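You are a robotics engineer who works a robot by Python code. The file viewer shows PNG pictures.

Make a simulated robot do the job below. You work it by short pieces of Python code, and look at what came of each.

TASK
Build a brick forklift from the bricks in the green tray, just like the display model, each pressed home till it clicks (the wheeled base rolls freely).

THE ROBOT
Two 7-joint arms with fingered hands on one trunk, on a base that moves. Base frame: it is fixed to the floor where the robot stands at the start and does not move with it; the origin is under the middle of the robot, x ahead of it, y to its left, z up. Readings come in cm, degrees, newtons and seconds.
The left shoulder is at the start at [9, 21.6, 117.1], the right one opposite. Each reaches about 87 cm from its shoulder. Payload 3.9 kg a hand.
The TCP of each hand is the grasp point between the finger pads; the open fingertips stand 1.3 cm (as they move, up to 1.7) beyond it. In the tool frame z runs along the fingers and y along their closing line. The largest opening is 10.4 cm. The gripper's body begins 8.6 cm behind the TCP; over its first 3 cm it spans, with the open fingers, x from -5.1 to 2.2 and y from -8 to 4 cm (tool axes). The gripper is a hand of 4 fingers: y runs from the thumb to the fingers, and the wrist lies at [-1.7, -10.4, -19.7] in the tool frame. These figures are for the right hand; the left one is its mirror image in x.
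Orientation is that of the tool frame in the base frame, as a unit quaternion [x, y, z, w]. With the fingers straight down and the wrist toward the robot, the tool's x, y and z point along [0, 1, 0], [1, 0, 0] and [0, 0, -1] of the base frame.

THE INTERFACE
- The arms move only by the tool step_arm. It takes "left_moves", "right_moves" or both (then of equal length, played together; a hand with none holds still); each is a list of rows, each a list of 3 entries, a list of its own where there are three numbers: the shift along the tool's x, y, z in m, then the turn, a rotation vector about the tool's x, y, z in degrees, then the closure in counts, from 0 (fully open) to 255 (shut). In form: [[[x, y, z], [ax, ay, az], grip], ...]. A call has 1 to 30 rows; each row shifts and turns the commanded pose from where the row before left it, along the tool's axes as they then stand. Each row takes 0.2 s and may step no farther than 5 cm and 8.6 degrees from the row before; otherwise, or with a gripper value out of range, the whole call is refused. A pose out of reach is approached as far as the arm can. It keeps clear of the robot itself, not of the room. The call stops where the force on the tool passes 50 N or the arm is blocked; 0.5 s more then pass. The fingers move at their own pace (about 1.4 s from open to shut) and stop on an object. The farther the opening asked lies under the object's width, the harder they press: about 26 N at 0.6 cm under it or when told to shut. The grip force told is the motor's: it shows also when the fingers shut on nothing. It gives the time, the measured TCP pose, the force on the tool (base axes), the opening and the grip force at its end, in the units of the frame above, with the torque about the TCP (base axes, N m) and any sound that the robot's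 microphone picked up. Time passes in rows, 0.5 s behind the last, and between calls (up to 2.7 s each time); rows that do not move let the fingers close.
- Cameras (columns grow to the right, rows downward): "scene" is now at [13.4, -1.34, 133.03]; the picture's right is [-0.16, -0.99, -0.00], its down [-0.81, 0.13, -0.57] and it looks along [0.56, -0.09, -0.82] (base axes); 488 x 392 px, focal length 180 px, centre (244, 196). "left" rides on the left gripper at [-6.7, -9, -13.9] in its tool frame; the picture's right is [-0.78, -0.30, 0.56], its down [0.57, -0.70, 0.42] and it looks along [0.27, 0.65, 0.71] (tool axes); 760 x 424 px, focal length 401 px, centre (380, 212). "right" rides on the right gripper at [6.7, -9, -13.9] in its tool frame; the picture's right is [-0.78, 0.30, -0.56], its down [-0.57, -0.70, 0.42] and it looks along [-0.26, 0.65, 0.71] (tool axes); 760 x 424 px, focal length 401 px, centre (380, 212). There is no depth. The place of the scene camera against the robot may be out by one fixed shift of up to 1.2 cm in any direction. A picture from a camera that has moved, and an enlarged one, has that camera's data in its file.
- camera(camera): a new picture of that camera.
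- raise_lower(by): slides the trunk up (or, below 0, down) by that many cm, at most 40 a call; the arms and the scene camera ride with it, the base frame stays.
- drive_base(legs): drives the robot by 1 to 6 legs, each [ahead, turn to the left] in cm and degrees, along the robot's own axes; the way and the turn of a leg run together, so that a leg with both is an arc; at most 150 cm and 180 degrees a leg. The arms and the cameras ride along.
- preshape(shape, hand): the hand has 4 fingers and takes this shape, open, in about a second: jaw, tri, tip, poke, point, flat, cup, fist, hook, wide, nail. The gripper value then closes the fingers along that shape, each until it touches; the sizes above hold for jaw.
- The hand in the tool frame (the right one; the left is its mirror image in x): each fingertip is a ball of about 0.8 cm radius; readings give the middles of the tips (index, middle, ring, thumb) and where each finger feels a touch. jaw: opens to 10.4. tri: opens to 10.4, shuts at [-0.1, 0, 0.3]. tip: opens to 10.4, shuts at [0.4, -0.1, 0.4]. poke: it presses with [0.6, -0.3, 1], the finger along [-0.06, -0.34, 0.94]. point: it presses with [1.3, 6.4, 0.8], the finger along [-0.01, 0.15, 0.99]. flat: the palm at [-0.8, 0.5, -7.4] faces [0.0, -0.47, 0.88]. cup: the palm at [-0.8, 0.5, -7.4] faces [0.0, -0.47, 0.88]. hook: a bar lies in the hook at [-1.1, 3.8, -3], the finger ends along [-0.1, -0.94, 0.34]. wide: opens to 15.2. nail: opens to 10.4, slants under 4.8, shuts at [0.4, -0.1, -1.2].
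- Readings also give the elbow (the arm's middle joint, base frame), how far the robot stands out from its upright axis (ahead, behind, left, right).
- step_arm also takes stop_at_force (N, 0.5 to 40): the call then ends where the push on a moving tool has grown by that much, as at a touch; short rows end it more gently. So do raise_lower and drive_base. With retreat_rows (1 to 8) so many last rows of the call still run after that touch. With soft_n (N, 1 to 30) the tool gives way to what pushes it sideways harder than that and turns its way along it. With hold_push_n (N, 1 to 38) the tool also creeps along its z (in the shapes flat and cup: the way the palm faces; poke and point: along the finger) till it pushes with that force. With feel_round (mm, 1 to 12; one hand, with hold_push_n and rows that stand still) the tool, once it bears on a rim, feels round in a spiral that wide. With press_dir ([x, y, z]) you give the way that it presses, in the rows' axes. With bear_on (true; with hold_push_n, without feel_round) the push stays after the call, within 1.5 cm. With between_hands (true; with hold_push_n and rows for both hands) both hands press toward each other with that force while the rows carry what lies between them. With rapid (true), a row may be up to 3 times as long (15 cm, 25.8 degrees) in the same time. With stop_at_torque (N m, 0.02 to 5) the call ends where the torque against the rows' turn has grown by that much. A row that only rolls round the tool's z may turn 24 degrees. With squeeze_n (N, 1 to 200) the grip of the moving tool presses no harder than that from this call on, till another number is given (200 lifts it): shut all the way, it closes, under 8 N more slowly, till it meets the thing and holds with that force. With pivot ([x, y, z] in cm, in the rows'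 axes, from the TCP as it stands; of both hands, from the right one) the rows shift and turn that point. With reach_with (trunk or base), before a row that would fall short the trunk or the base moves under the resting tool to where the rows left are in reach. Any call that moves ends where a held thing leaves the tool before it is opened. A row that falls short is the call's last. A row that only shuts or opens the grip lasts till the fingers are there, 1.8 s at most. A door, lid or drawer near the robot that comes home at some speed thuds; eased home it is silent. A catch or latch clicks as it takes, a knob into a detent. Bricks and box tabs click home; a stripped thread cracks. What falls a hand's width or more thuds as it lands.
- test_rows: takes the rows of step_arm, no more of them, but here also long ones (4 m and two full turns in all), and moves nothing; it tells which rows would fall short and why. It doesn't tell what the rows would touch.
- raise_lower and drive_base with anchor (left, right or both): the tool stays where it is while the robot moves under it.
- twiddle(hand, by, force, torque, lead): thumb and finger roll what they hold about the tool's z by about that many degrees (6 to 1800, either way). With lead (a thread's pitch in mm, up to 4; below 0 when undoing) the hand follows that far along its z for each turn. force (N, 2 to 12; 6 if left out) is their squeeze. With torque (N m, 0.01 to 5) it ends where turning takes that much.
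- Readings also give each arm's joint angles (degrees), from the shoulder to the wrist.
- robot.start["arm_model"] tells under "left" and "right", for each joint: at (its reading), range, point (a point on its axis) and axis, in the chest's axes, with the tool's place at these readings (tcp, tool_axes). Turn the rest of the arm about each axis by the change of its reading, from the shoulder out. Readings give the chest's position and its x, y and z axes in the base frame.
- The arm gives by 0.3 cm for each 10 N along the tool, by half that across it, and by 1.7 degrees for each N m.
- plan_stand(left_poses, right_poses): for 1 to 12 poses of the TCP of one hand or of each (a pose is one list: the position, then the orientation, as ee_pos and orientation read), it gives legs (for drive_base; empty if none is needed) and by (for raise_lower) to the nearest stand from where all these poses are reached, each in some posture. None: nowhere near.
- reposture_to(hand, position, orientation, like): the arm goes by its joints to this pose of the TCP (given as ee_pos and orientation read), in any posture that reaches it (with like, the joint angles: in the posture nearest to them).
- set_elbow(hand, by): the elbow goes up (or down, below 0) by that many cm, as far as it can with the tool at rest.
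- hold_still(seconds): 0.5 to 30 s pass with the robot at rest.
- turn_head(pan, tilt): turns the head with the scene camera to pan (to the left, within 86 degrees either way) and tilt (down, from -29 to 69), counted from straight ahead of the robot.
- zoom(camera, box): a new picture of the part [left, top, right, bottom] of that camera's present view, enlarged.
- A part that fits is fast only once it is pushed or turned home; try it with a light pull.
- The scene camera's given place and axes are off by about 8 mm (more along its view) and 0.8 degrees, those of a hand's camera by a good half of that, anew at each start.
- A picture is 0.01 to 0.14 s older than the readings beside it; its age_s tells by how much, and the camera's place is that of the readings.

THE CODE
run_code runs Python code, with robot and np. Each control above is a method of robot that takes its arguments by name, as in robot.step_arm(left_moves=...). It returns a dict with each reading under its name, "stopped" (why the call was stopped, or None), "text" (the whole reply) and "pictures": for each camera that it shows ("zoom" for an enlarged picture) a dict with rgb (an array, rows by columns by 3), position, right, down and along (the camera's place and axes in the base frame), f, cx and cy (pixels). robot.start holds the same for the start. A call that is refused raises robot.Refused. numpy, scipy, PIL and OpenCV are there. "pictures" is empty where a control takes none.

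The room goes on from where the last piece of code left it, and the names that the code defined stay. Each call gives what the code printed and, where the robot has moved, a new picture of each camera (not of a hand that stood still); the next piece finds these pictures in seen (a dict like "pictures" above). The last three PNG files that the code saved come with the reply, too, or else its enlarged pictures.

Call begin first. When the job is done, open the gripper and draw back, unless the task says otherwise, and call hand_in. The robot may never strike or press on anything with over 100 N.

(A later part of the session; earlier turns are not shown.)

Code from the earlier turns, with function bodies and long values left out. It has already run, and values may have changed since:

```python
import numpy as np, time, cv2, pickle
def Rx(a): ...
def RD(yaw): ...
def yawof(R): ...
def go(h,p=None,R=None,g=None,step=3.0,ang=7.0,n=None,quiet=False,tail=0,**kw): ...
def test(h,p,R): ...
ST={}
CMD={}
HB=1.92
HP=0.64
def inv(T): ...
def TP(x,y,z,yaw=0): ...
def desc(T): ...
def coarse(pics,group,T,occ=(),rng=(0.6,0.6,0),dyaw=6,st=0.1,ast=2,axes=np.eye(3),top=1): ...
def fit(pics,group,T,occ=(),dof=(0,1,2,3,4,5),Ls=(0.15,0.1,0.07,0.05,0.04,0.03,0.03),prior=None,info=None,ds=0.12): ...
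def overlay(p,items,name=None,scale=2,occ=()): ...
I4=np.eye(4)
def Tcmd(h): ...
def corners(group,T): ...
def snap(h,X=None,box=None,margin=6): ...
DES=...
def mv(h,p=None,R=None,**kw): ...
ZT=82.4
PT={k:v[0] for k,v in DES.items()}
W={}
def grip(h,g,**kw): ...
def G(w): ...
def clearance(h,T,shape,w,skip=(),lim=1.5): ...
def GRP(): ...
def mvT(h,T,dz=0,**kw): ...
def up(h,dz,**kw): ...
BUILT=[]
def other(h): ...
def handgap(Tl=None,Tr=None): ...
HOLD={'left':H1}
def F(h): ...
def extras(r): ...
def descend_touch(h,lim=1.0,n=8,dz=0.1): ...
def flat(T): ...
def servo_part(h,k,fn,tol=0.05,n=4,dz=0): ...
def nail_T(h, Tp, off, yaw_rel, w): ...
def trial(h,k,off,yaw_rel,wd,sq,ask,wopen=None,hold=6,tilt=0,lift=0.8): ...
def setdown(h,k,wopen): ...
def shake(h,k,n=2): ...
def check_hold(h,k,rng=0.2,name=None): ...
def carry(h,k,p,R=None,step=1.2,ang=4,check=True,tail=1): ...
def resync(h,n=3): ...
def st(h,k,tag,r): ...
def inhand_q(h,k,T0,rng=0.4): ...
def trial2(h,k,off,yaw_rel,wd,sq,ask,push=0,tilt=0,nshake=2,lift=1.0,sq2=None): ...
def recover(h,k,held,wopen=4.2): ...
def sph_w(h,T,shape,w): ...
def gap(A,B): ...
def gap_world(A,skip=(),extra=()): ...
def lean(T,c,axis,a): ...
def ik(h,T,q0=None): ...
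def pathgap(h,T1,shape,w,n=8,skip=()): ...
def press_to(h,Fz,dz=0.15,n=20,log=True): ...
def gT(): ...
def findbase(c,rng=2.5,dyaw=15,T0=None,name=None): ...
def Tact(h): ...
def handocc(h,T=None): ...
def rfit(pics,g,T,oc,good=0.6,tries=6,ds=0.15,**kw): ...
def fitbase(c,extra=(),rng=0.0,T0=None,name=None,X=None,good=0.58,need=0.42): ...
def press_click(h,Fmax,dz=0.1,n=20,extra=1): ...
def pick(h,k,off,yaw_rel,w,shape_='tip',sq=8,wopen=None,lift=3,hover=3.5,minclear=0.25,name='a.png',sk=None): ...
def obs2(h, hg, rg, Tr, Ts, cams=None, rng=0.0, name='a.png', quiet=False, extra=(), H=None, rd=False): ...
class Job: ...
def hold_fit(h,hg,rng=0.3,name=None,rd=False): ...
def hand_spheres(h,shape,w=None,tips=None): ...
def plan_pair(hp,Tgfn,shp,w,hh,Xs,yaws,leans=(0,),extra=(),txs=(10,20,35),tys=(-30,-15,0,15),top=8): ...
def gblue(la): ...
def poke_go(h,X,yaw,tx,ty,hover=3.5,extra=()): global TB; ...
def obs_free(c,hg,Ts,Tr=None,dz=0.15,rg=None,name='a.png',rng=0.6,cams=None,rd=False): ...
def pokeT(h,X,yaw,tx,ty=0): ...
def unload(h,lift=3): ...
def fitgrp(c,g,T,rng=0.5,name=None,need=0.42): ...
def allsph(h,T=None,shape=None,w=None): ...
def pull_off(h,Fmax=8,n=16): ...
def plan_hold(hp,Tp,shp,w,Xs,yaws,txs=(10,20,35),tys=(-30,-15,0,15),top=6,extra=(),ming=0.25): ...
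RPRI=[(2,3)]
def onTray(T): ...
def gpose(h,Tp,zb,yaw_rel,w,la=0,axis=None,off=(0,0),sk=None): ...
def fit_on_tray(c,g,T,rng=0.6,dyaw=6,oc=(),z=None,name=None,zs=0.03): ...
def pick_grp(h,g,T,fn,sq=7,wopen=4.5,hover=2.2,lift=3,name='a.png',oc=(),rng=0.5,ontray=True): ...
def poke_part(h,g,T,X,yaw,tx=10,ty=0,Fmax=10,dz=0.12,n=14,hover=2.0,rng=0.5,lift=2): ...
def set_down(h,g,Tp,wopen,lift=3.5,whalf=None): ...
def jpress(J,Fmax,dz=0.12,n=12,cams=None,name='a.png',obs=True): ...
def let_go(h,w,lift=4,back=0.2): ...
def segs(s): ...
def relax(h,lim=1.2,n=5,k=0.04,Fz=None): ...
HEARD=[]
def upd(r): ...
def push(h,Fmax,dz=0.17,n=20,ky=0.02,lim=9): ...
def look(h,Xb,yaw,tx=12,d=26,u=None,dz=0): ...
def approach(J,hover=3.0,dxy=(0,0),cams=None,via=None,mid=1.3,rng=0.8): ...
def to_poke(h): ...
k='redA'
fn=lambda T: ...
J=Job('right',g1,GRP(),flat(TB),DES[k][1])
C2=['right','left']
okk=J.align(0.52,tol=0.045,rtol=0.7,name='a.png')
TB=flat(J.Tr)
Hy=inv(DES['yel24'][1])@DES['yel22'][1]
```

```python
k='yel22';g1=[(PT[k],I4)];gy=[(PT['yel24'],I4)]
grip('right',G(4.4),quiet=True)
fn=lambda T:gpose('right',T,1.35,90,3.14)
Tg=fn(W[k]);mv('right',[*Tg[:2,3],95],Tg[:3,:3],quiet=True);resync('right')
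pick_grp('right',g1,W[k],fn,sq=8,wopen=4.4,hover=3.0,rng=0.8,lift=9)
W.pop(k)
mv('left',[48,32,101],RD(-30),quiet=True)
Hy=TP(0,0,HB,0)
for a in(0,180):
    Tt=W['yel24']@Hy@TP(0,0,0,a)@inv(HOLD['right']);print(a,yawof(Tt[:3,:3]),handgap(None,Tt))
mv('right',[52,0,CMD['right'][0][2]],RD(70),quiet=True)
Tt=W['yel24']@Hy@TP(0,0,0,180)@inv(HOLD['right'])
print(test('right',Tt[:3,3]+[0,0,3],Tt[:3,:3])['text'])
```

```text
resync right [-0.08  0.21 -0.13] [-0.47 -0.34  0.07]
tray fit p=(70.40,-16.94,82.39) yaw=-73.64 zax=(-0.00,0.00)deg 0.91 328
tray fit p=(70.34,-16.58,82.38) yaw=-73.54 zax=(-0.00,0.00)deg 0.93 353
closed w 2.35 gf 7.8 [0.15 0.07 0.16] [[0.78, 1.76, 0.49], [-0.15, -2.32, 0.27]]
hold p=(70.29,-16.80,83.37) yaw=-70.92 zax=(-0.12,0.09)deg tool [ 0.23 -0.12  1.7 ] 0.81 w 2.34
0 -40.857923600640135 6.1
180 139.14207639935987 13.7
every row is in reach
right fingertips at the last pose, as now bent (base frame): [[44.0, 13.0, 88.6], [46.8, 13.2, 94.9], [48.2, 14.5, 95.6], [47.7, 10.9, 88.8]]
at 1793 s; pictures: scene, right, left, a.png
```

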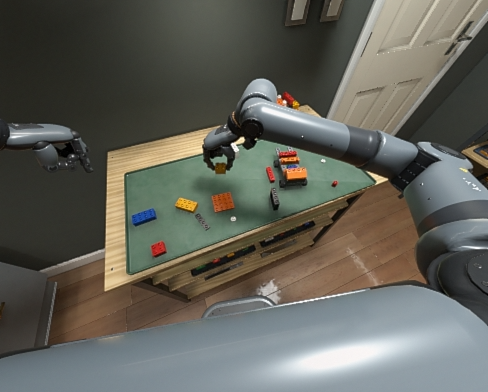

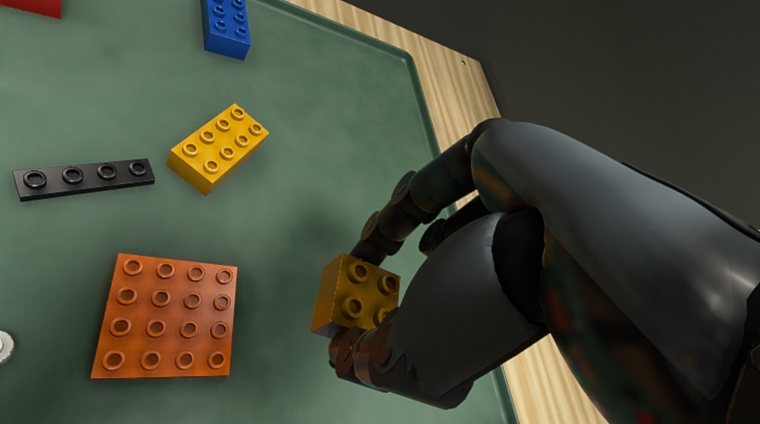

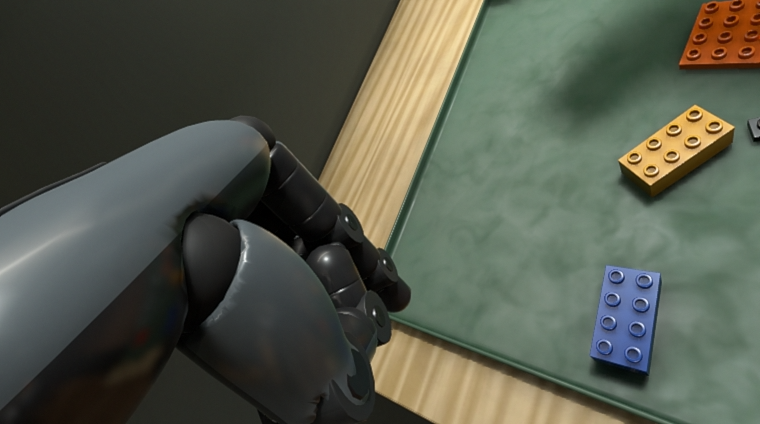

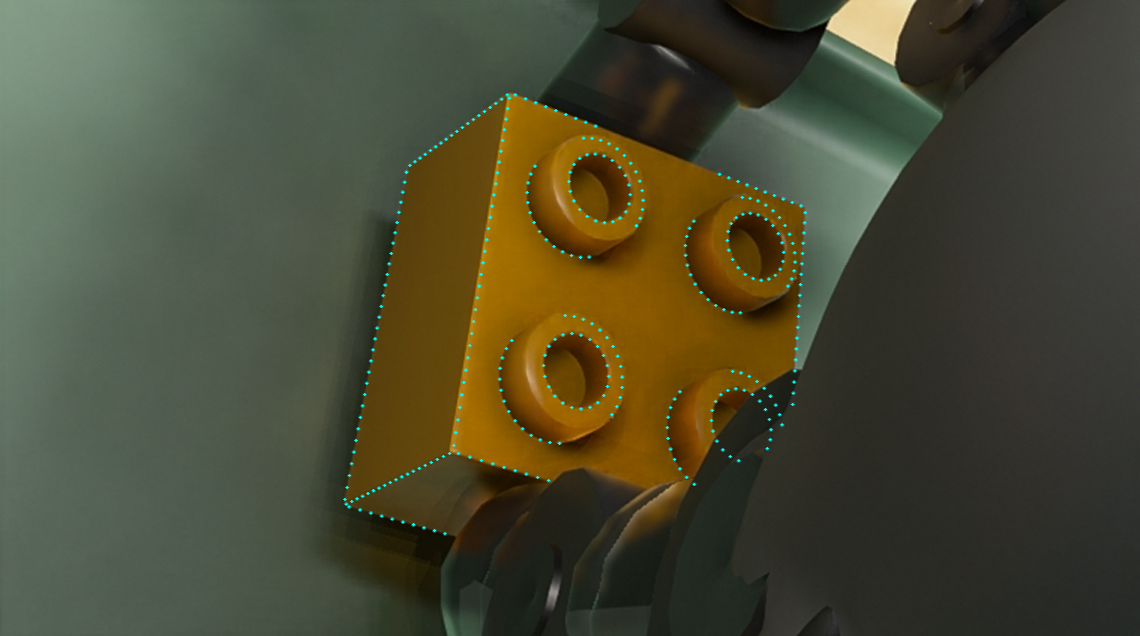

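```python
mv('right',[*Tt[:2,3],CMD['right'][0][2]],Tt[:3,:3],quiet=True,ang=6)
mvT('right',Tt,4.0,tail=2,quiet=True);resync('right')
hold_fit('right',g1)
W['yel24'],q=fit_on_tray('right',gy,W['yel24'],rng=0.9,oc=[(PT[k],Tcmd('right')@HOLD['right'])],zs=0.3)
RPRI[0]=(2,2,0.15,0.05,0.05,10)
J=Job('right',g1,gy,W['yel24'],Hy,syms=(0,90,180,270))
J.obs(cams=C2,rng=0.2)
J.to(1.3);J.obs(cams=C2,name='a.png')
okk=J.align(0.52,tol=0.045,cams=C2,rtol=0.8,name='a.png');print(okk)
```

```text
resync right [0.11 0.05 0.28] [ 0.26  0.32 -0.37]
hold p=(45.80,12.20,88.85) yaw=60.80 zax=(0.30,-0.40)deg tool [ 0.3  -0.13  1.71] 0.85 w 2.28
tray fit p=(45.67,12.13,82.40) yaw=-116.47 zax=(0.00,-0.01)deg 0.95 423
obs d=[-0.108, 0.1, 4.559] rot=[-0.59, 0.42, -2.71] inl=0.76 sd=[0.008, 0.013, 0.011, 0.36, 0.266, 0.204] [right ref inl=0.96 n=337] [left ref inl=0.85 n=421] p=(45.67,12.13,82.40) yaw=-116.50 zax=(0.00,-0.01)deg
obs d=[0.025, -0.024, 1.301] rot=[0.96, 0.2, 1.97] inl=0.84 sd=[0.008, 0.01, 0.011, 0.331, 0.272, 0.165] [right ref inl=0.92 n=206] [left ref inl=0.84 n=246] p=(45.74,12.20,82.43) yaw=-116.70 zax=(0.00,-0.01)deg
obs d=[0.024, 0.083, 0.491] rot=[-0.43, -0.67, -2.22] inl=0.8 sd=[0.008, 0.01, 0.011, 0.315, 0.26, 0.143] [right ref inl=0.94 n=186] [left ref inl=0.79 n=223] p=(45.61,12.20,82.40) yaw=-116.98 zax=(-0.00,-0.01)deg
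obs d=[-0.067, 0.008, 0.455] rot=[-0.32, 0.3, 1.47] inl=0.83 sd=[0.008, 0.01, 0.01, 0.323, 0.272, 0.15] [right ref inl=0.92 n=193] [left ref inl=0.76 n=207] p=(45.59,12.21,82.44) yaw=-116.81 zax=(-0.00,-0.01)deg
obs d=[0.064, -0.06, 0.487] rot=[0.14, 0.13, -0.03] inl=0.83 sd=[0.008, 0.01, 0.011, 0.325, 0.27, 0.169] [right ref inl=0.93 n=190] [left ref inl=0.72 n=212] p=(45.68,12.24,82.48) yaw=-116.88 zax=(-0.01,-0.02)deg
obs d=[-0.045, -0.081, 0.56] rot=[0.22, 0.13, -0.09] inl=0.84 sd=[0.008, 0.01, 0.011, 0.321, 0.262, 0.175] [right ref inl=0.94 n=187] [left ref inl=0.73 n=219] p=(45.74,12.15,82.45) yaw=-116.89 zax=(-0.01,-0.02)deg
False
at 1804 s; pictures: scene, right, a.png
```

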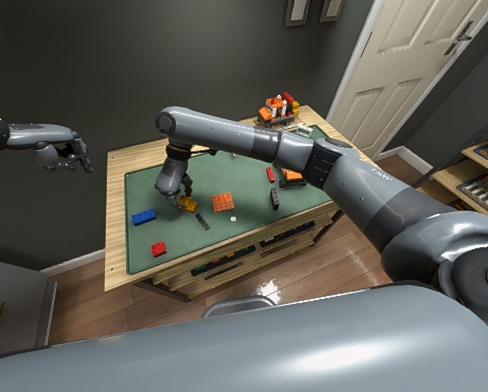

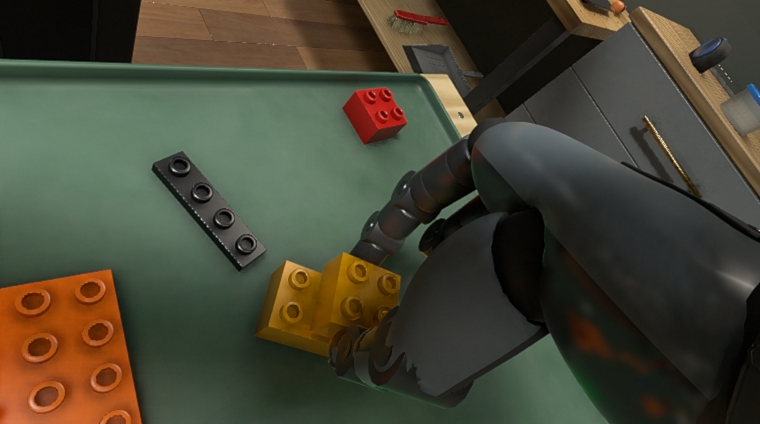

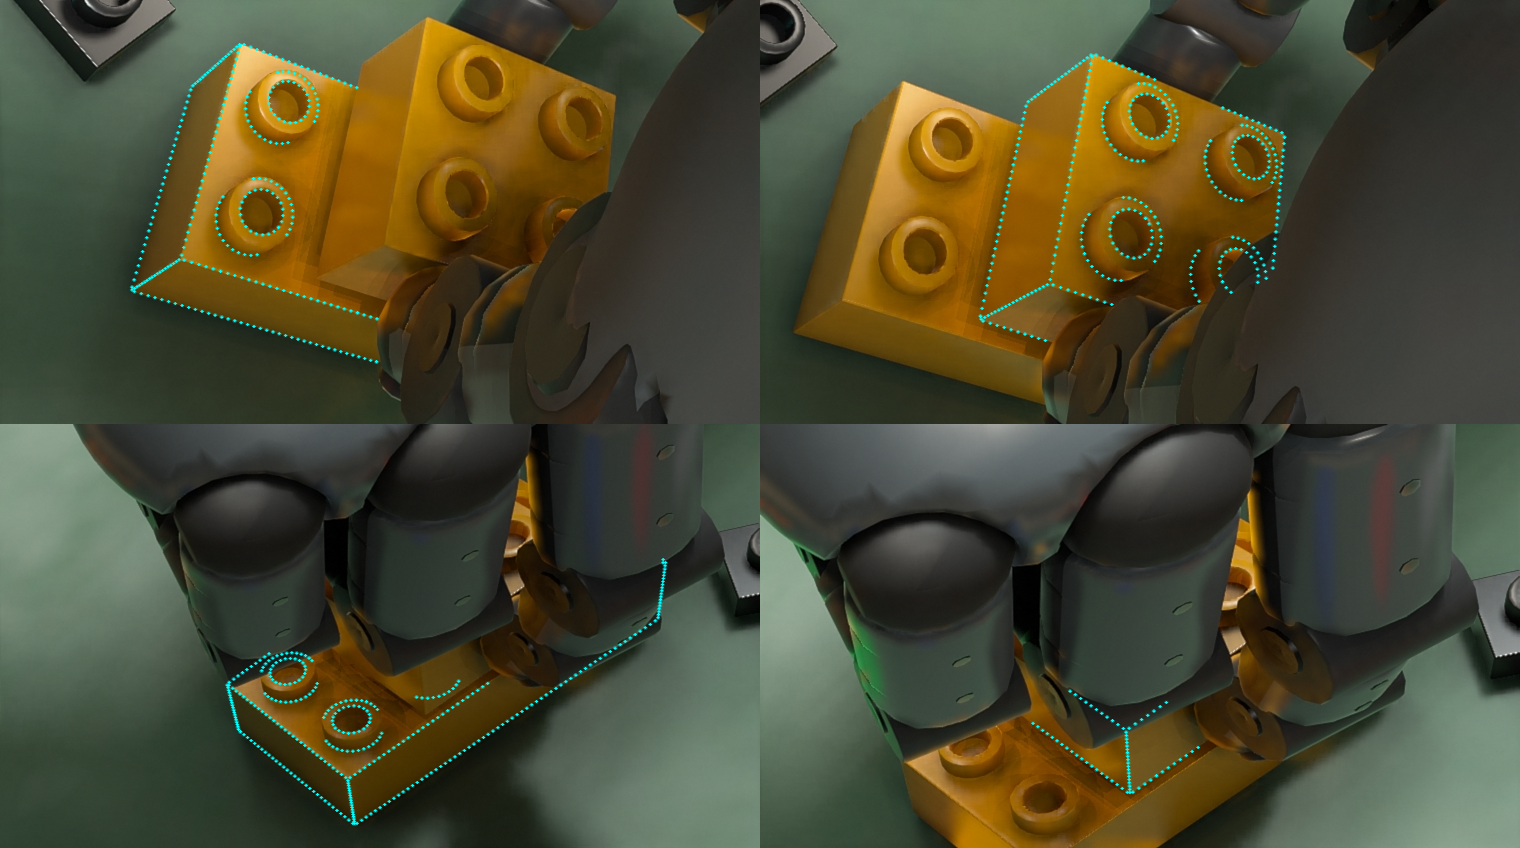

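```python
def fine(J,dz=0.5,dxy=(0,0),tol=0.04,n=6,cams=None,gain=0.6,name=None):
    for i in range(n):
        e=np.r_[J.d[:2]-dxy,J.d[2]-dz]
        if np.abs(e[:2]).max()<tol and abs(e[2])<0.12: return True
        go(J.h,CMD[J.h][0]-J.Tr[:3,:3]@e*gain,tail=2,quiet=True);J.obs(cams=cams,name=name)
    return np.abs(J.d[:2]-dxy).max()<tol
J.obs()
okk=fine(J);print(okk)
if okk:
    r=jpress(J,3,dz=0.12,n=5)
```

```text
obs d=[-0.037, -0.082, 0.569] rot=[0.07, 0.03, 0.07] inl=0.86 sd=[0.021, 0.027, 0.041, 0.391, 0.297, 0.248] [right ref inl=0.95 n=187] p=(45.74,12.15,82.45) yaw=-116.88 zax=(-0.01,-0.03)deg
obs d=[0.017, 0.056, 0.55] rot=[0.04, 0.02, 0.13] inl=0.85 sd=[0.021, 0.026, 0.04, 0.393, 0.297, 0.257] [right ref inl=0.92 n=186] p=(45.67,12.23,82.43) yaw=-116.89 zax=(-0.01,-0.03)deg
obs d=[0.015, 0.05, 0.55] rot=[0.04, -0.01, 0.14] inl=0.85 sd=[0.021, 0.027, 0.04, 0.39, 0.3, 0.256] [right ref inl=0.94 n=186] p=(45.65,12.24,82.40) yaw=-116.89 zax=(-0.02,-0.03)deg
obs d=[0.003, 0.066, 0.462] rot=[0.04, 0.04, 0.17] inl=0.85 sd=[0.021, 0.026, 0.04, 0.392, 0.302, 0.251] [right ref inl=0.92 n=192] p=(45.61,12.27,82.45) yaw=-116.95 zax=(-0.02,-0.04)deg
obs d=[-0.003, -0.006, 0.396] rot=[0.05, 0.2, 0.13] inl=0.86 sd=[0.021, 0.026, 0.04, 0.386, 0.297, 0.247] [right ref inl=0.92 n=190] p=(45.64,12.25,82.54) yaw=-116.91 zax=(-0.02,-0.04)deg
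True
Fz [-0.0, 1.6, 4.6] last F [-0.11  0.03  4.56] M [-0.02, 0.01, 0.01] []
obs d=[-0.007, 0.003, 0.342] rot=[0.1, 0.86, 0.2] inl=0.86 sd=[0.022, 0.027, 0.041, 0.392, 0.307, 0.249] [right ref inl=0.9 n=193] p=(45.64,12.28,82.29) yaw=-116.83 zax=(-0.03,-0.04)deg
at 1810 s; pictures: scene, a.png
```

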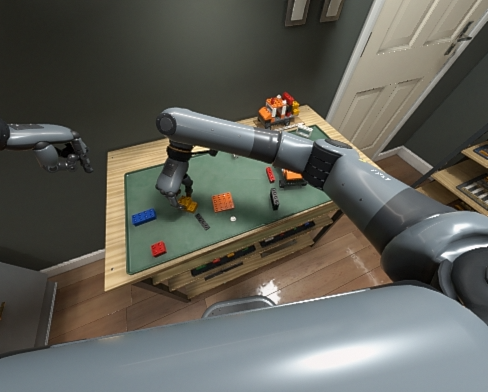

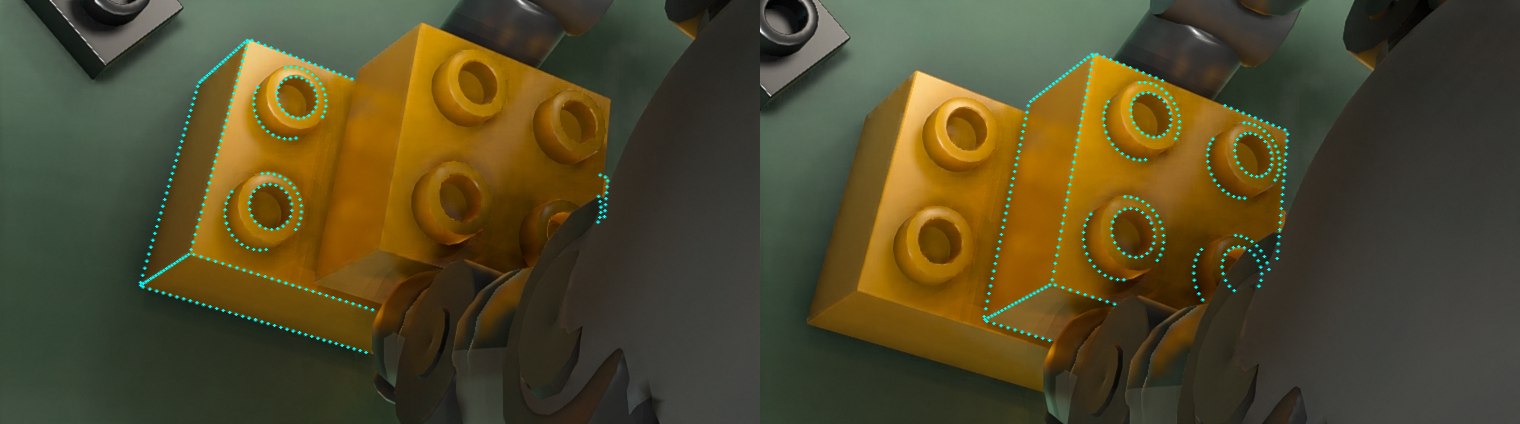

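```python
grip('right',255,squeeze_n=14,tail=3,quiet=True);print(ST['right_gripper_width'],F('right'))
RPRI[0]=(2,2,0.5,0.5,0.5,10)
r=jpress(J,15,dz=0.2,n=6);print(np.round(HOLD['right'][:3,3],2))
```

```text
2.35 [-0.27 -0.25  3.7 ]
   >>> heard click at 1814.4
Fz [6.8, 9.5, 8.8, 11.8, 12.0] last F [ 0.86  0.22 11.99] M [-0.03, 0.02, 0.03] [(3, {'heard': 'click'})]
obs d=[0.006, 0.02, 0.043] rot=[0.07, 0.26, 0.17] inl=0.87 sd=[0.025, 0.035, 0.048, 0.465, 0.29, 0.248] [right ref inl=0.84 n=195] p=(45.64,12.26,81.75) yaw=-116.93 zax=(-0.10,0.03)deg
[ 0.26 -0.13  1.5 ]
at 1815 s; pictures: scene, right, a.png
```

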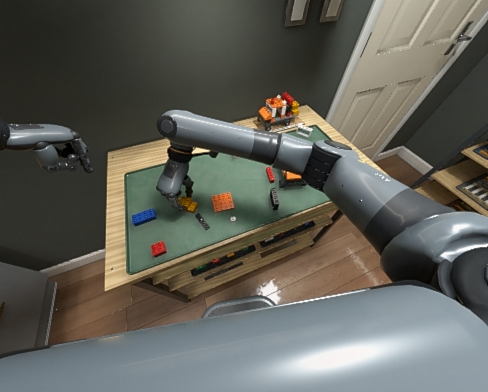

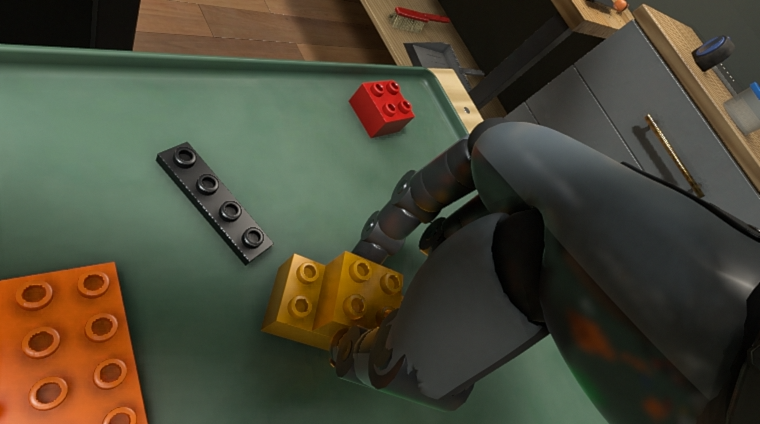

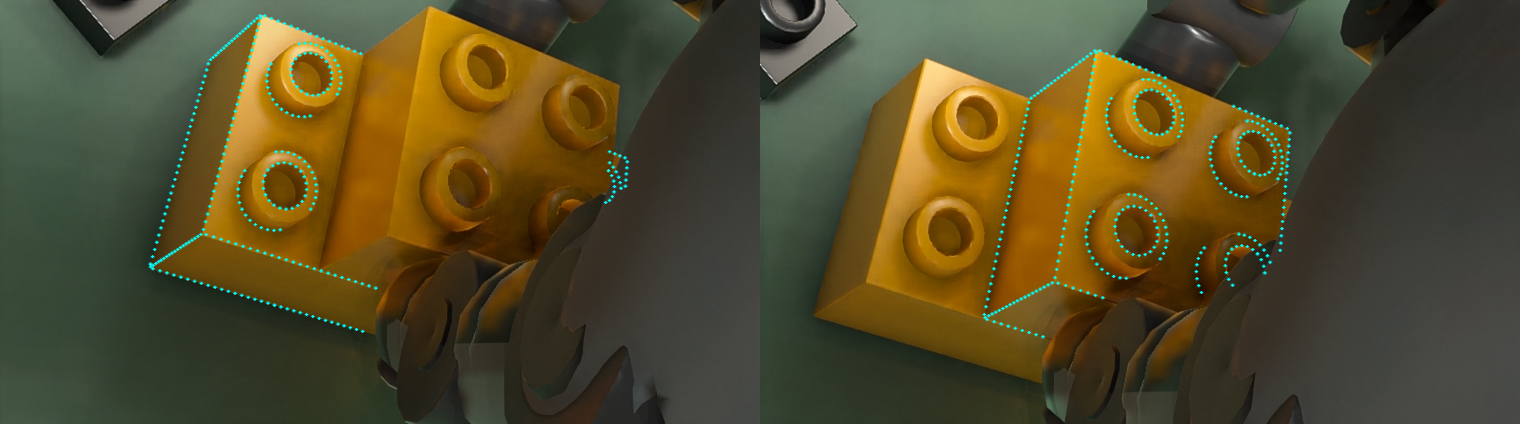

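```python
Ty=TP(45.64,12.26,82.42,-116.93+180)
let_go('right',3.2,lift=3.5,back=0.6)
cy=[(PT['yel24'],I4),(PT['yel22'],Hy)]
fn=lambda T:gpose('right',T@Hy,1.45,0,3.14)
print(yawof(fn(Ty)[:3,:3]))
pick_grp('right',cy,Ty,fn,sq=8,wopen=4.4,hover=3.0,rng=0.5,lift=9)
W.pop('yel24')
RPRI[0]=(1,1,0.5,0.4,0.4,3)
J=Job('right',cy,GRP(),flat(TB),DES['yel24'][1])
T=J.target(0);print(np.round(T[:3,3],1),yawof(T[:3,:3]),clearance('right',T,'tip',3),ik('right',T)[1:])
for X in[(-2.4,0,HB+0.3),(-1.6,0,HB+0.15),(-0.8,0,HB+0.3),(2.4,0,HP+HB+0.3)]:
    plan_hold('right',T,'tip',3,[X],range(-90,-39,10),top=2)
```

```text
51.27783817328039
tray fit p=(45.72,12.31,82.60) yaw=63.27 zax=(-0.00,0.00)deg 0.87 673
tray fit p=(45.75,12.31,82.55) yaw=63.50 zax=(-0.00,0.00)deg 0.8 627
closed w 2.71 gf 7.8 [ 0.07  0.01 -0.17] [[0.79, 1.79, 0.39], [-0.15, -2.47, 0.26]]
hold p=(45.61,12.22,83.62) yaw=64.23 zax=(0.21,-0.64)deg tool [ 0.5  -0.21  3.65] 0.82 w 2.71
[ 62.  -25.1  89.9] 75.03990852857643 {'tray': 6.31} (0.001066355529053957, 43.377442022959855)
(2.65, 0.6, (-2.4, 0, 2.2199999999999998), -80, 10, 15) 37
(3.28, 0.53, (-2.4, 0, 2.2199999999999998), -70, 10, 15) 41
(3.62, 0.79, (-1.6, 0, 2.07), -90, 10, 0) 38
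(3.9, 0.49, (-1.6, 0, 2.07), -80, 10, 0) 41
(3.15, 1.34, (-0.8, 0, 2.2199999999999998), -90, 10, 0) 38
(3.41, 1.11, (-0.8, 0, 2.2199999999999998), -80, 10, 0) 40
(2.2, 1.28, (2.4, 0, 2.86), -60, 20, 0) 42
(2.74, 1.28, (2.4, 0, 2.86), -50, 20, 0) 41
at 1831 s; pictures: scene, right, a.png
```

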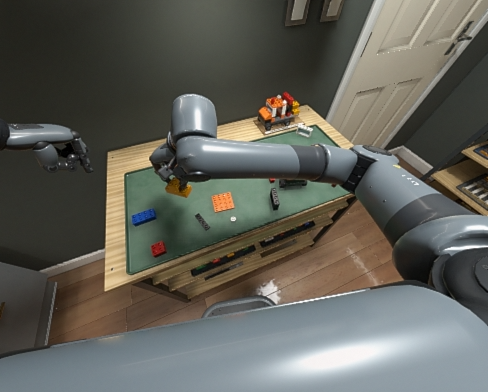

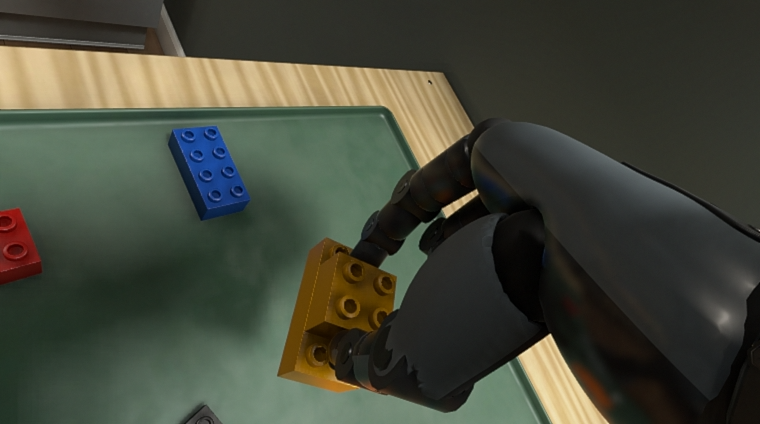

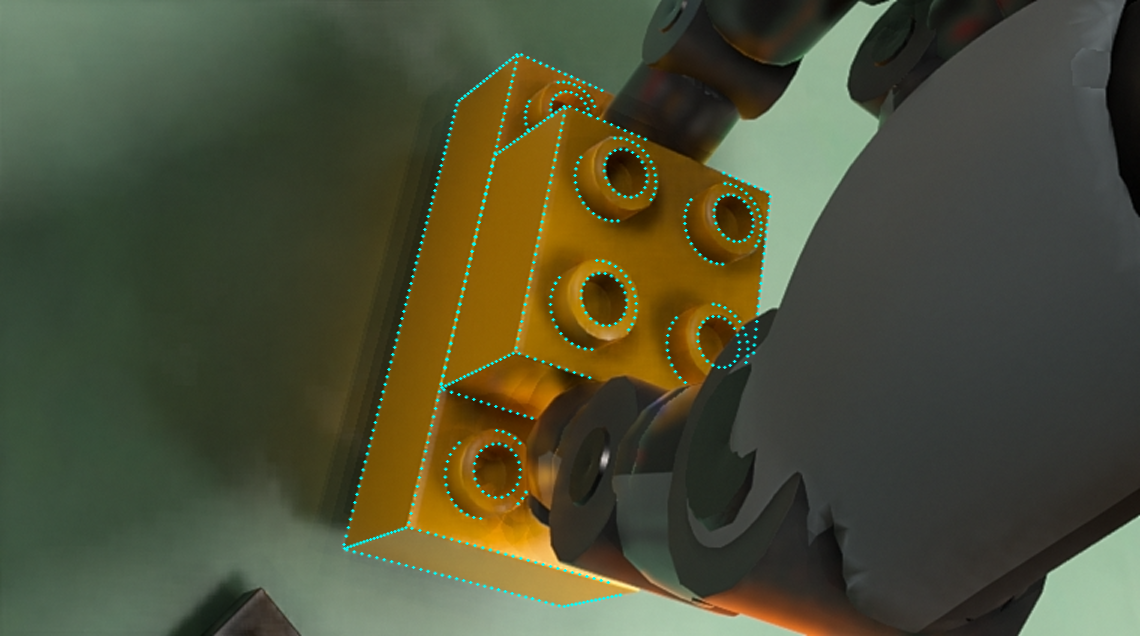

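```python
T=J.target(3.0)
mv('right',[62,-10,CMD['right'][0][2]+1],T[:3,:3],quiet=True,step=2.5)
approach(J,mid=1.5)
TB=flat(J.Tr)
mv('left',[48,-5,98],RD(-85)@Rx(-10),quiet=True)
Tr=poke_go('left',(-0.8,0,HB+0.3),-85,10,0,hover=3.5,extra=[(a,Tcmd('right')@HOLD['right']@b) for a,b in cy])
press_to('left',14,dz=0.17,n=16);relax('left',Fz=16,lim=1.5)
J.obs(rng=0.5,name='a.png');print(handgap())
```

```text
pathgap [38.28  7.36]
resync right [ 0.15 -0.09 -0.01] [0.04 0.09 0.02]
hold p=(61.68,-25.28,89.65) yaw=87.44 zax=(0.19,0.07)deg tool [ 0.5  -0.21  3.66] 0.82 w 2.71
obs d=[1.0, -0.368, 3.398] rot=[-0.12, 0.2, -0.27] inl=0.81 sd=[0.011, 0.009, 0.024, 0.155, 0.166, 0.112] [right ref inl=0.45 n=2044] p=(51.11,-24.48,85.61) yaw=-2.32 zax=(-0.02,-0.05)deg
 [right ref inl=0.35 n=2015]
Traceback (most recent call last):
  File "code181", line 3, in <module>
    approach(J,mid=1.5)
    ~~~~~~~~^^^^^^^^^^^
  File "code162", line 9, in approach
    J.to(mid,np.array(dxy)*0.6);J.obs(cams=cams,name='a.png')
                                ~~~~~^^^^^^^^^^^^^^^^^^^^^^^^
RuntimeError: poor ref fit
at 1841 s; pictures: scene, right, a.png
```

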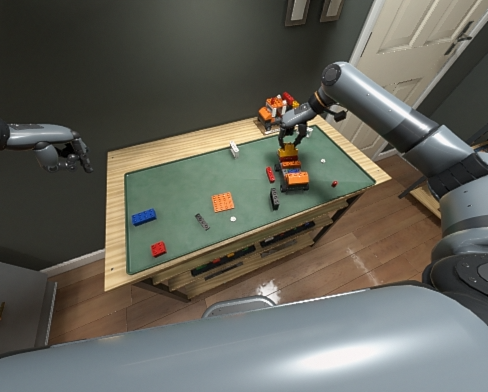

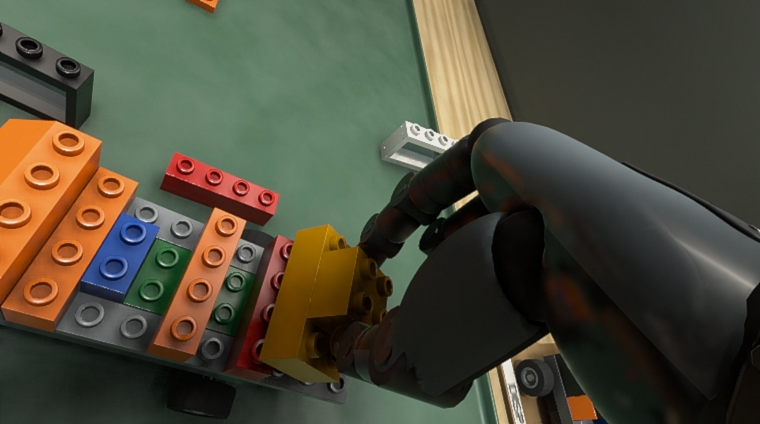

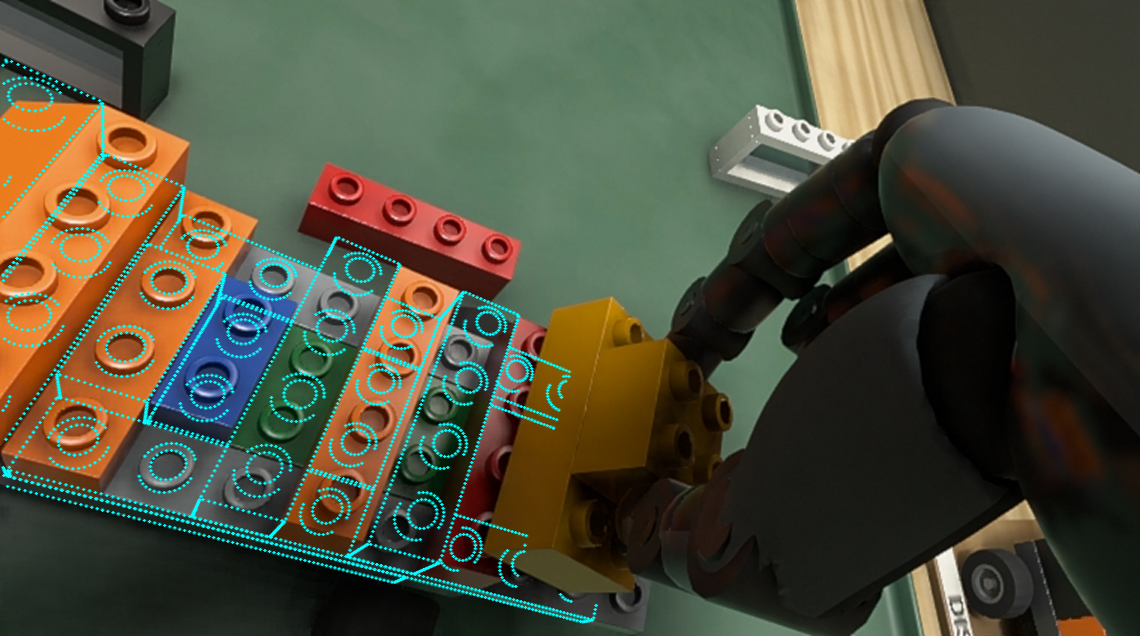

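```python
print(F('right'),HEARD[-1])
go('right',CMD['right'][0]+[1.5,0,1.0],step=0.5,tail=2,quiet=True)
exy=[(a,Tcmd('right')@HOLD['right']@b) for a,b in cy]
def base_search(c,extra=(),name='a.png',xs=(-1.6,-0.8,0,0.8,1.6),T0=None):
    g=GRP();T0=flat(TB) if T0 is None else T0;dT=Tcmd(c)@inv(Tact(c))
    q=snap(c,np.concatenate([corners(g,T0@TP(x,0,0)) for x in(xs[0],xs[-1])]),margin=8);oc=[handocc(c,Tcmd(c)),handocc(other(c))]+list(extra);res=[]
    for x in xs:
        T=coarse([q],g,T0@TP(x,0,0),oc,rng=(0.4,0.6,0),dyaw=2,ast=1)
        inf={};T=fit([q],g,T,oc,Ls=(0.2,0.15,0.1,0.07,0.05,0.04,0.03),info=inf,ds=0.2,prior=(1,1,0.5,0.4,0.4,3));res.append((inf['inl'],T))
    res.sort(key=lambda r:-r[0]);print('base',[r[0] for r in res],desc(res[0][1]))
    if name: overlay(q,[(g,res[0][1])],name,scale=1.5,occ=oc)
    assert res[0][0]>0.55
    return res[0][1]
TB=base_search('right',exy,T0=TP(52,-24.7,85.62,-2.3))
hold_fit('right',cy)
```

```text
[-0.24  0.03  0.69] (1814.4, 'click')
base [0.75, 0.75, 0.37, 0.37, 0.3] p=(52.46,-24.74,85.71) yaw=-2.39 zax=(0.02,-0.13)deg
hold p=(60.81,-24.68,89.14) yaw=85.92 zax=(26.55,0.04)deg tool [ 1.89 -0.38  3.25] 0.84 w 2.43
at 1849 s; pictures: scene, right, a.png
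```

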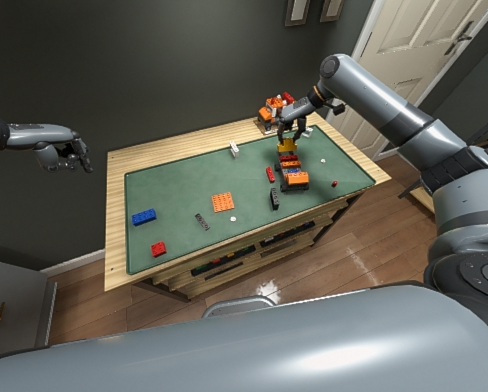

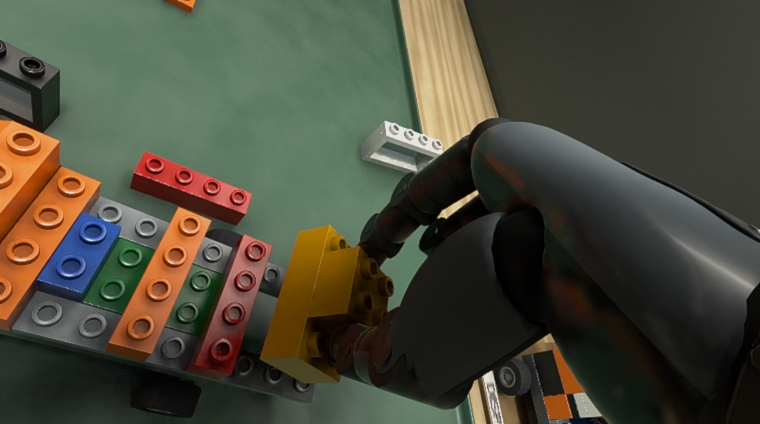

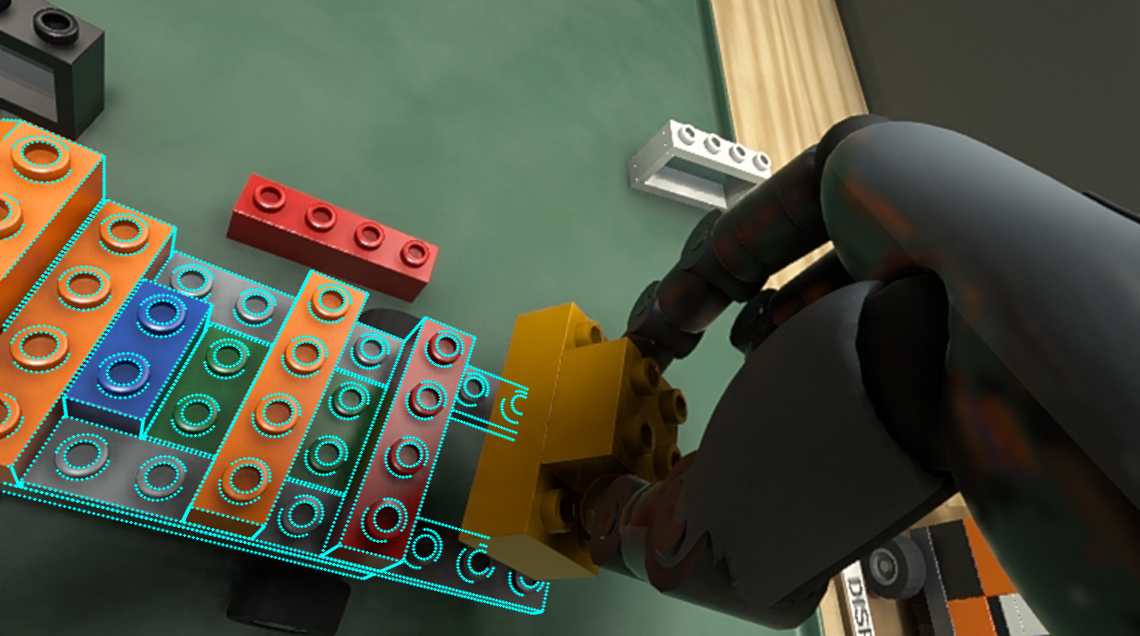

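```python
src=open('lib8.py').read().replace("if inf['inl']<0.42: overlay(q,[(rg,T)]","if inf['inl']<(0.55 if c==h else 0.45): overlay(q,[(rg,T)]");open('lib8.py','w').write(src)
exec(src[src.index('def obs2'):src.index('class Job')])
Tn=TP(69.5,-23,ZT+0.03,86)
Tl=Tn@inv(HOLD['right']);print(np.round(Tl[:3,3],1),clearance('right',Tl,'tip',4.4),gap_world(sph_w('right',Tl,'tip',4.4)),ik('right',Tl)[1:])
go('right',CMD['right'][0]+[6,1,0.5],quiet=True)
set_down('right',cy,Tn,4.4,whalf=3.1)
pick_grp('right',cy,Tn,fn,sq=9,wopen=4.4,hover=3.0,rng=0.5,lift=8)
```

```text
[ 69.7 -23.1  86.2] {'tray': 2.38} 2.377125204849577 (0.0003882192057496972, 56.852909169840046)
hold p=(69.52,-23.01,83.27) yaw=86.31 zax=(-0.18,0.40)deg tool [ 1.84 -0.38  3.23] 0.85 w 2.3
touch after 3 F [0.34 0.04 1.08] M [-0.02, 0.02, 0.0] {}
tray fit p=(69.51,-23.02,82.42) yaw=86.54 zax=(0.02,-0.01)deg 0.81 676
tray fit p=(69.53,-22.95,82.45) yaw=86.50 zax=(0.01,-0.00)deg 0.78 627
closed w 2.78 gf 6.1 [-0.1   0.33  0.31] [[0.83, 1.74, 0.38], [-0.07, -2.42, 0.23]]
hold p=(69.60,-23.16,83.53) yaw=88.15 zax=(-0.76,0.95)deg tool [ 0.32 -0.24  3.64] 0.81 w 2.64
at 1876 s; pictures: scene, right, a.png
```

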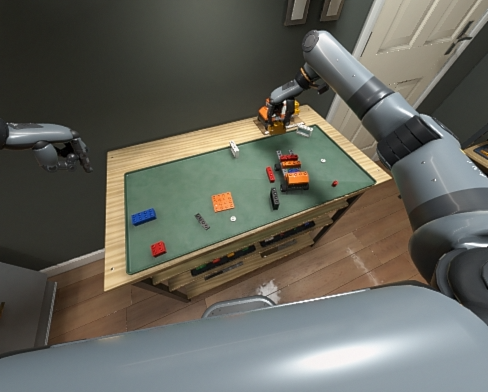

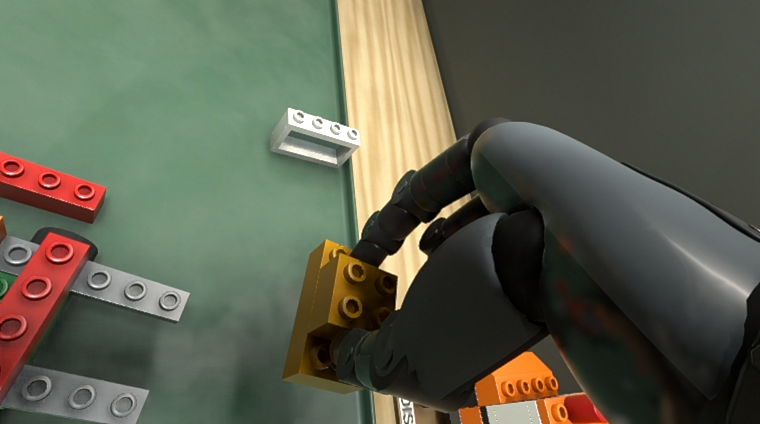

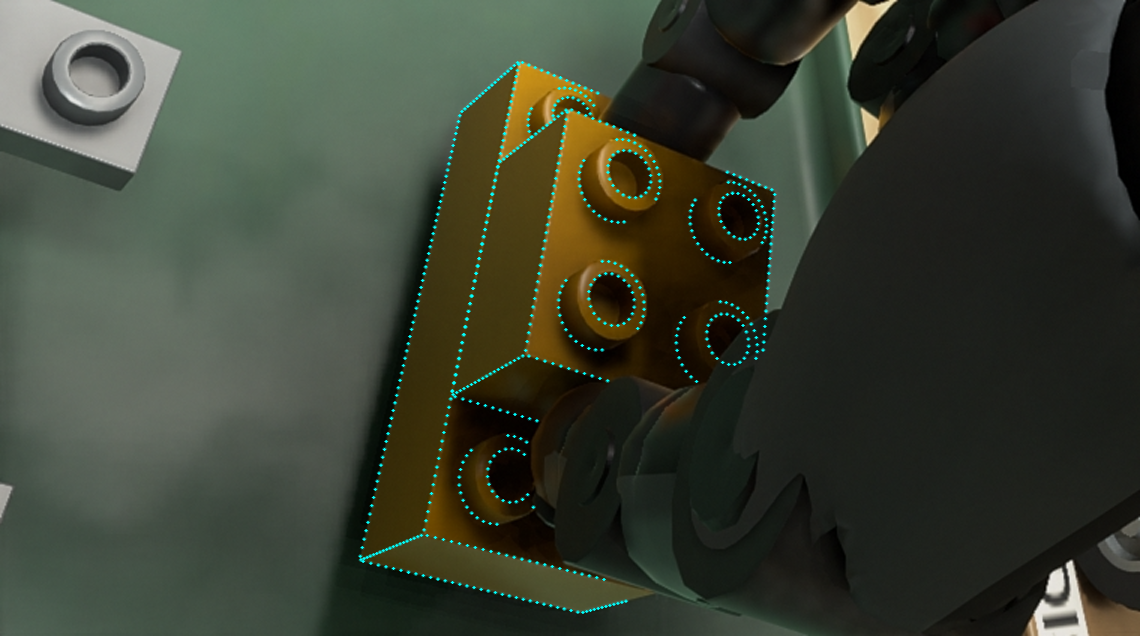

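```python
J=Job('right',cy,GRP(),flat(TB),DES['yel24'][1])
J.to(3.2,(0.3,0),step=1.5);resync('right');hold_fit('right',cy)
exy=[(a,Tcmd('right')@HOLD['right']@b) for a,b in cy]
TB=flat(base_search('right',exy));J.Tr=TB.copy()
J.to(1.6,(0.1,0));J.obs()
TB=flat(J.Tr);exy=[(a,Tcmd('right')@HOLD['right']@b) for a,b in cy]
mv('left',[48,-5,98],RD(-85)@Rx(-10),quiet=True)
Tr=poke_go('left',(-0.8,0,HB+0.3),-85,10,0,hover=3.5,extra=exy)
press_to('left',14,dz=0.17,n=16);relax('left',Fz=16,lim=1.5)
J.obs(rng=0.5,name='a.png');print(handgap())
```

```text
resync right [-0.01  0.19 -0.08] [-0.2  -0.28  0.32]
hold p=(62.31,-24.93,89.91) yaw=86.94 zax=(0.16,-0.98)deg tool [ 0.39 -0.2   3.6 ] 0.87 w 2.8
base [0.81, 0.4, 0.39, 0.33, 0.26] p=(52.33,-24.63,85.55) yaw=-2.13 zax=(-0.05,0.03)deg
obs d=[0.011, -0.019, 1.707] rot=[0.0, 0.51, 0.05] inl=0.87 sd=[0.01, 0.009, 0.023, 0.148, 0.162, 0.103] [right ref inl=0.82 n=2100] p=(52.43,-24.61,85.37) yaw=-2.18 zax=(-0.37,0.02)deg
path [2.8  2.82]
p=(52.58,-24.54,85.61) yaw=-2.48 zax=(-0.08,-0.07)deg 0.8
path [3.   0.29]
[[-0.3, -0.0, 0.2], [-0.1, -0.3, 0.3], [0.1, -0.2, 0.1], [-0.1, -0.4, 0.6], [0.0, -0.5, 2.8], [0.2, -0.9, 5.3], [-0.1, -0.9, 6.6], [-0.1, -1.2, 10.2], [0.4, -0.8, 12.7], [-0.3, 0.9, 15.5]]
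relax left [ 0.06  1.45 16.42]
obs d=[-0.035, 0.038, 1.777] rot=[-0.3, 0.21, 0.47] inl=0.82 sd=[0.01, 0.009, 0.023, 0.15, 0.151, 0.103] [right ref inl=0.73 n=1398] p=(52.49,-24.70,85.31) yaw=-2.14 zax=(-0.31,-0.03)deg
3.7
at 1900 s; pictures: scene, right, left, a.png
```

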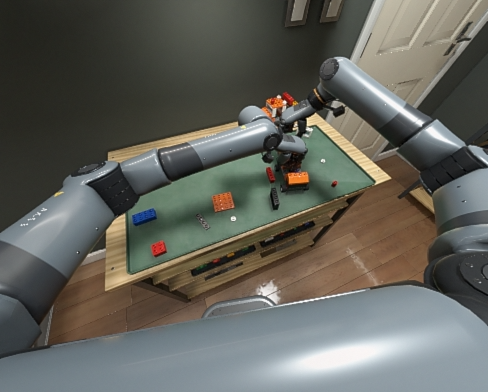

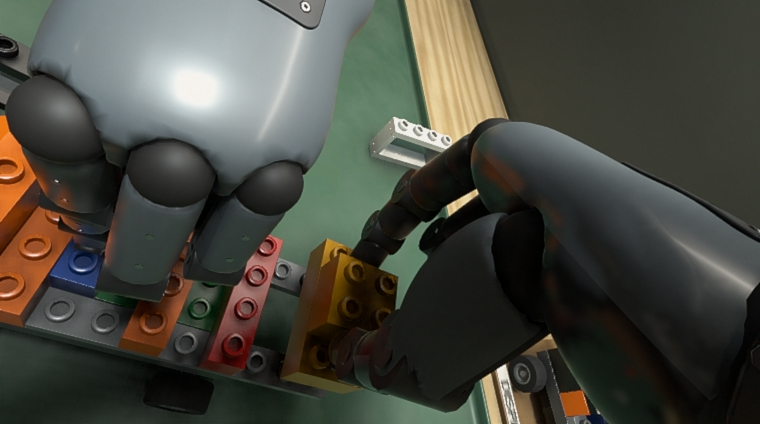

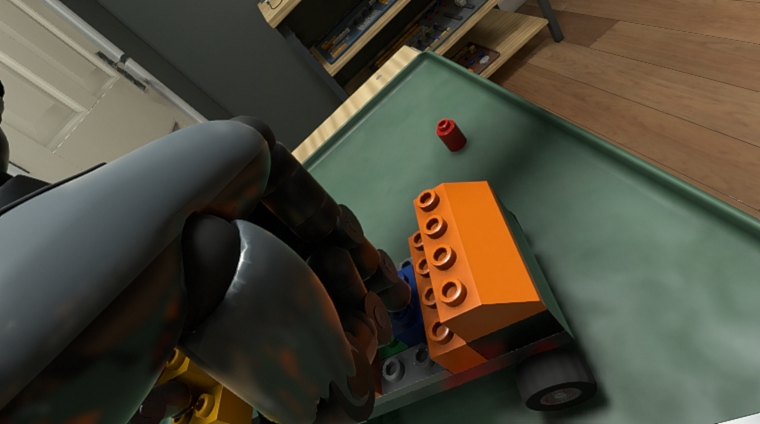

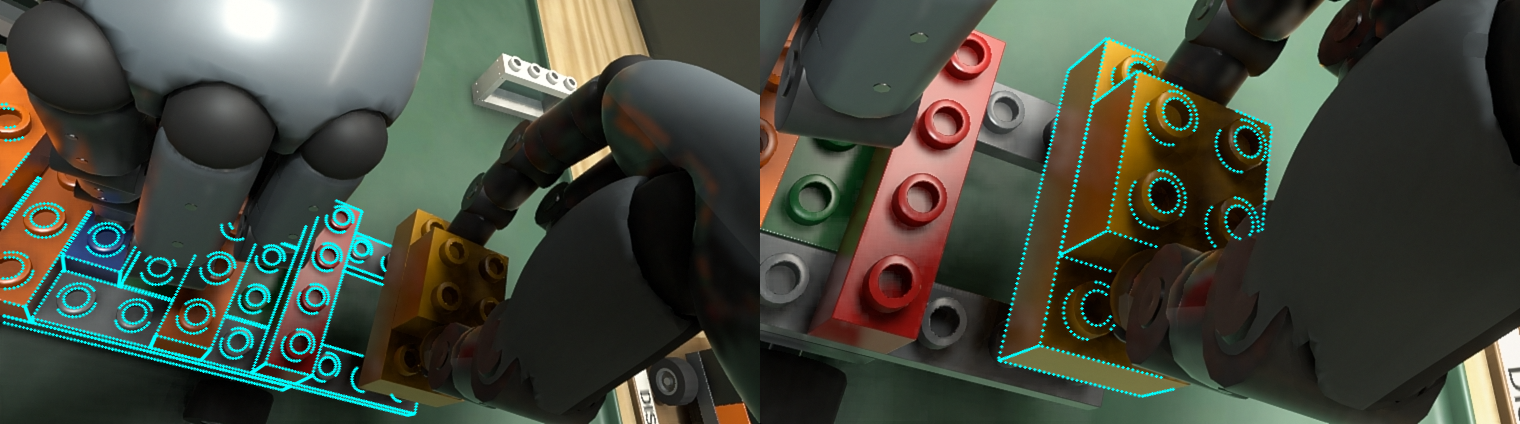

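```python
J.to(0.6,rot=False);J.obs()
okk=fine(J,0.52);print(okk,F('left'))
assert okk
r=jpress(J,3.5,dz=0.12,n=6);print(F('left'))
```

```text
obs d=[0.162, -0.026, 0.456] rot=[-0.32, 0.25, 0.42] inl=0.81 sd=[0.01, 0.009, 0.023, 0.149, 0.142, 0.1] [right ref inl=0.76 n=1363] p=(52.33,-24.66,85.45) yaw=-2.15 zax=(-0.36,-0.08)deg
obs d=[-0.131, -0.047, 0.476] rot=[-0.13, 0.6, -2.04] inl=0.79 sd=[0.01, 0.009, 0.023, 0.156, 0.142, 0.103] [right ref inl=0.75 n=1364] p=(52.43,-24.62,85.46) yaw=-2.13 zax=(-0.32,-0.05)deg
obs d=[0.085, 0.024, 0.48] rot=[-0.02, 0.6, -0.99] inl=0.79 sd=[0.01, 0.009, 0.023, 0.149, 0.143, 0.101] [right ref inl=0.75 n=1348] p=(52.33,-24.64,85.47) yaw=-2.14 zax=(-0.34,-0.07)deg
obs d=[0.005, -0.04, 0.401] rot=[0.02, 0.55, -0.97] inl=0.78 sd=[0.01, 0.009, 0.023, 0.152, 0.142, 0.104] [right ref inl=0.76 n=1336] p=(52.36,-24.58,85.57) yaw=-2.14 zax=(-0.35,-0.08)deg
True [ 0.03  2.65 16.65]
Fz [1.3, 3.0, 5.3] last F [-1.39 -0.86  5.28] M [-0.11, 0.03, -0.03] []
obs d=[0.073, -0.123, 0.403] rot=[0.1, 0.41, 0.38] inl=0.81 sd=[0.01, 0.009, 0.023, 0.151, 0.149, 0.104] [right ref inl=0.76 n=1364] p=(52.33,-24.54,85.24) yaw=-2.07 zax=(-0.32,-0.17)deg
[ 1.33  1.97 15.71]
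at 1909 s; pictures: scene, right, a.png
```

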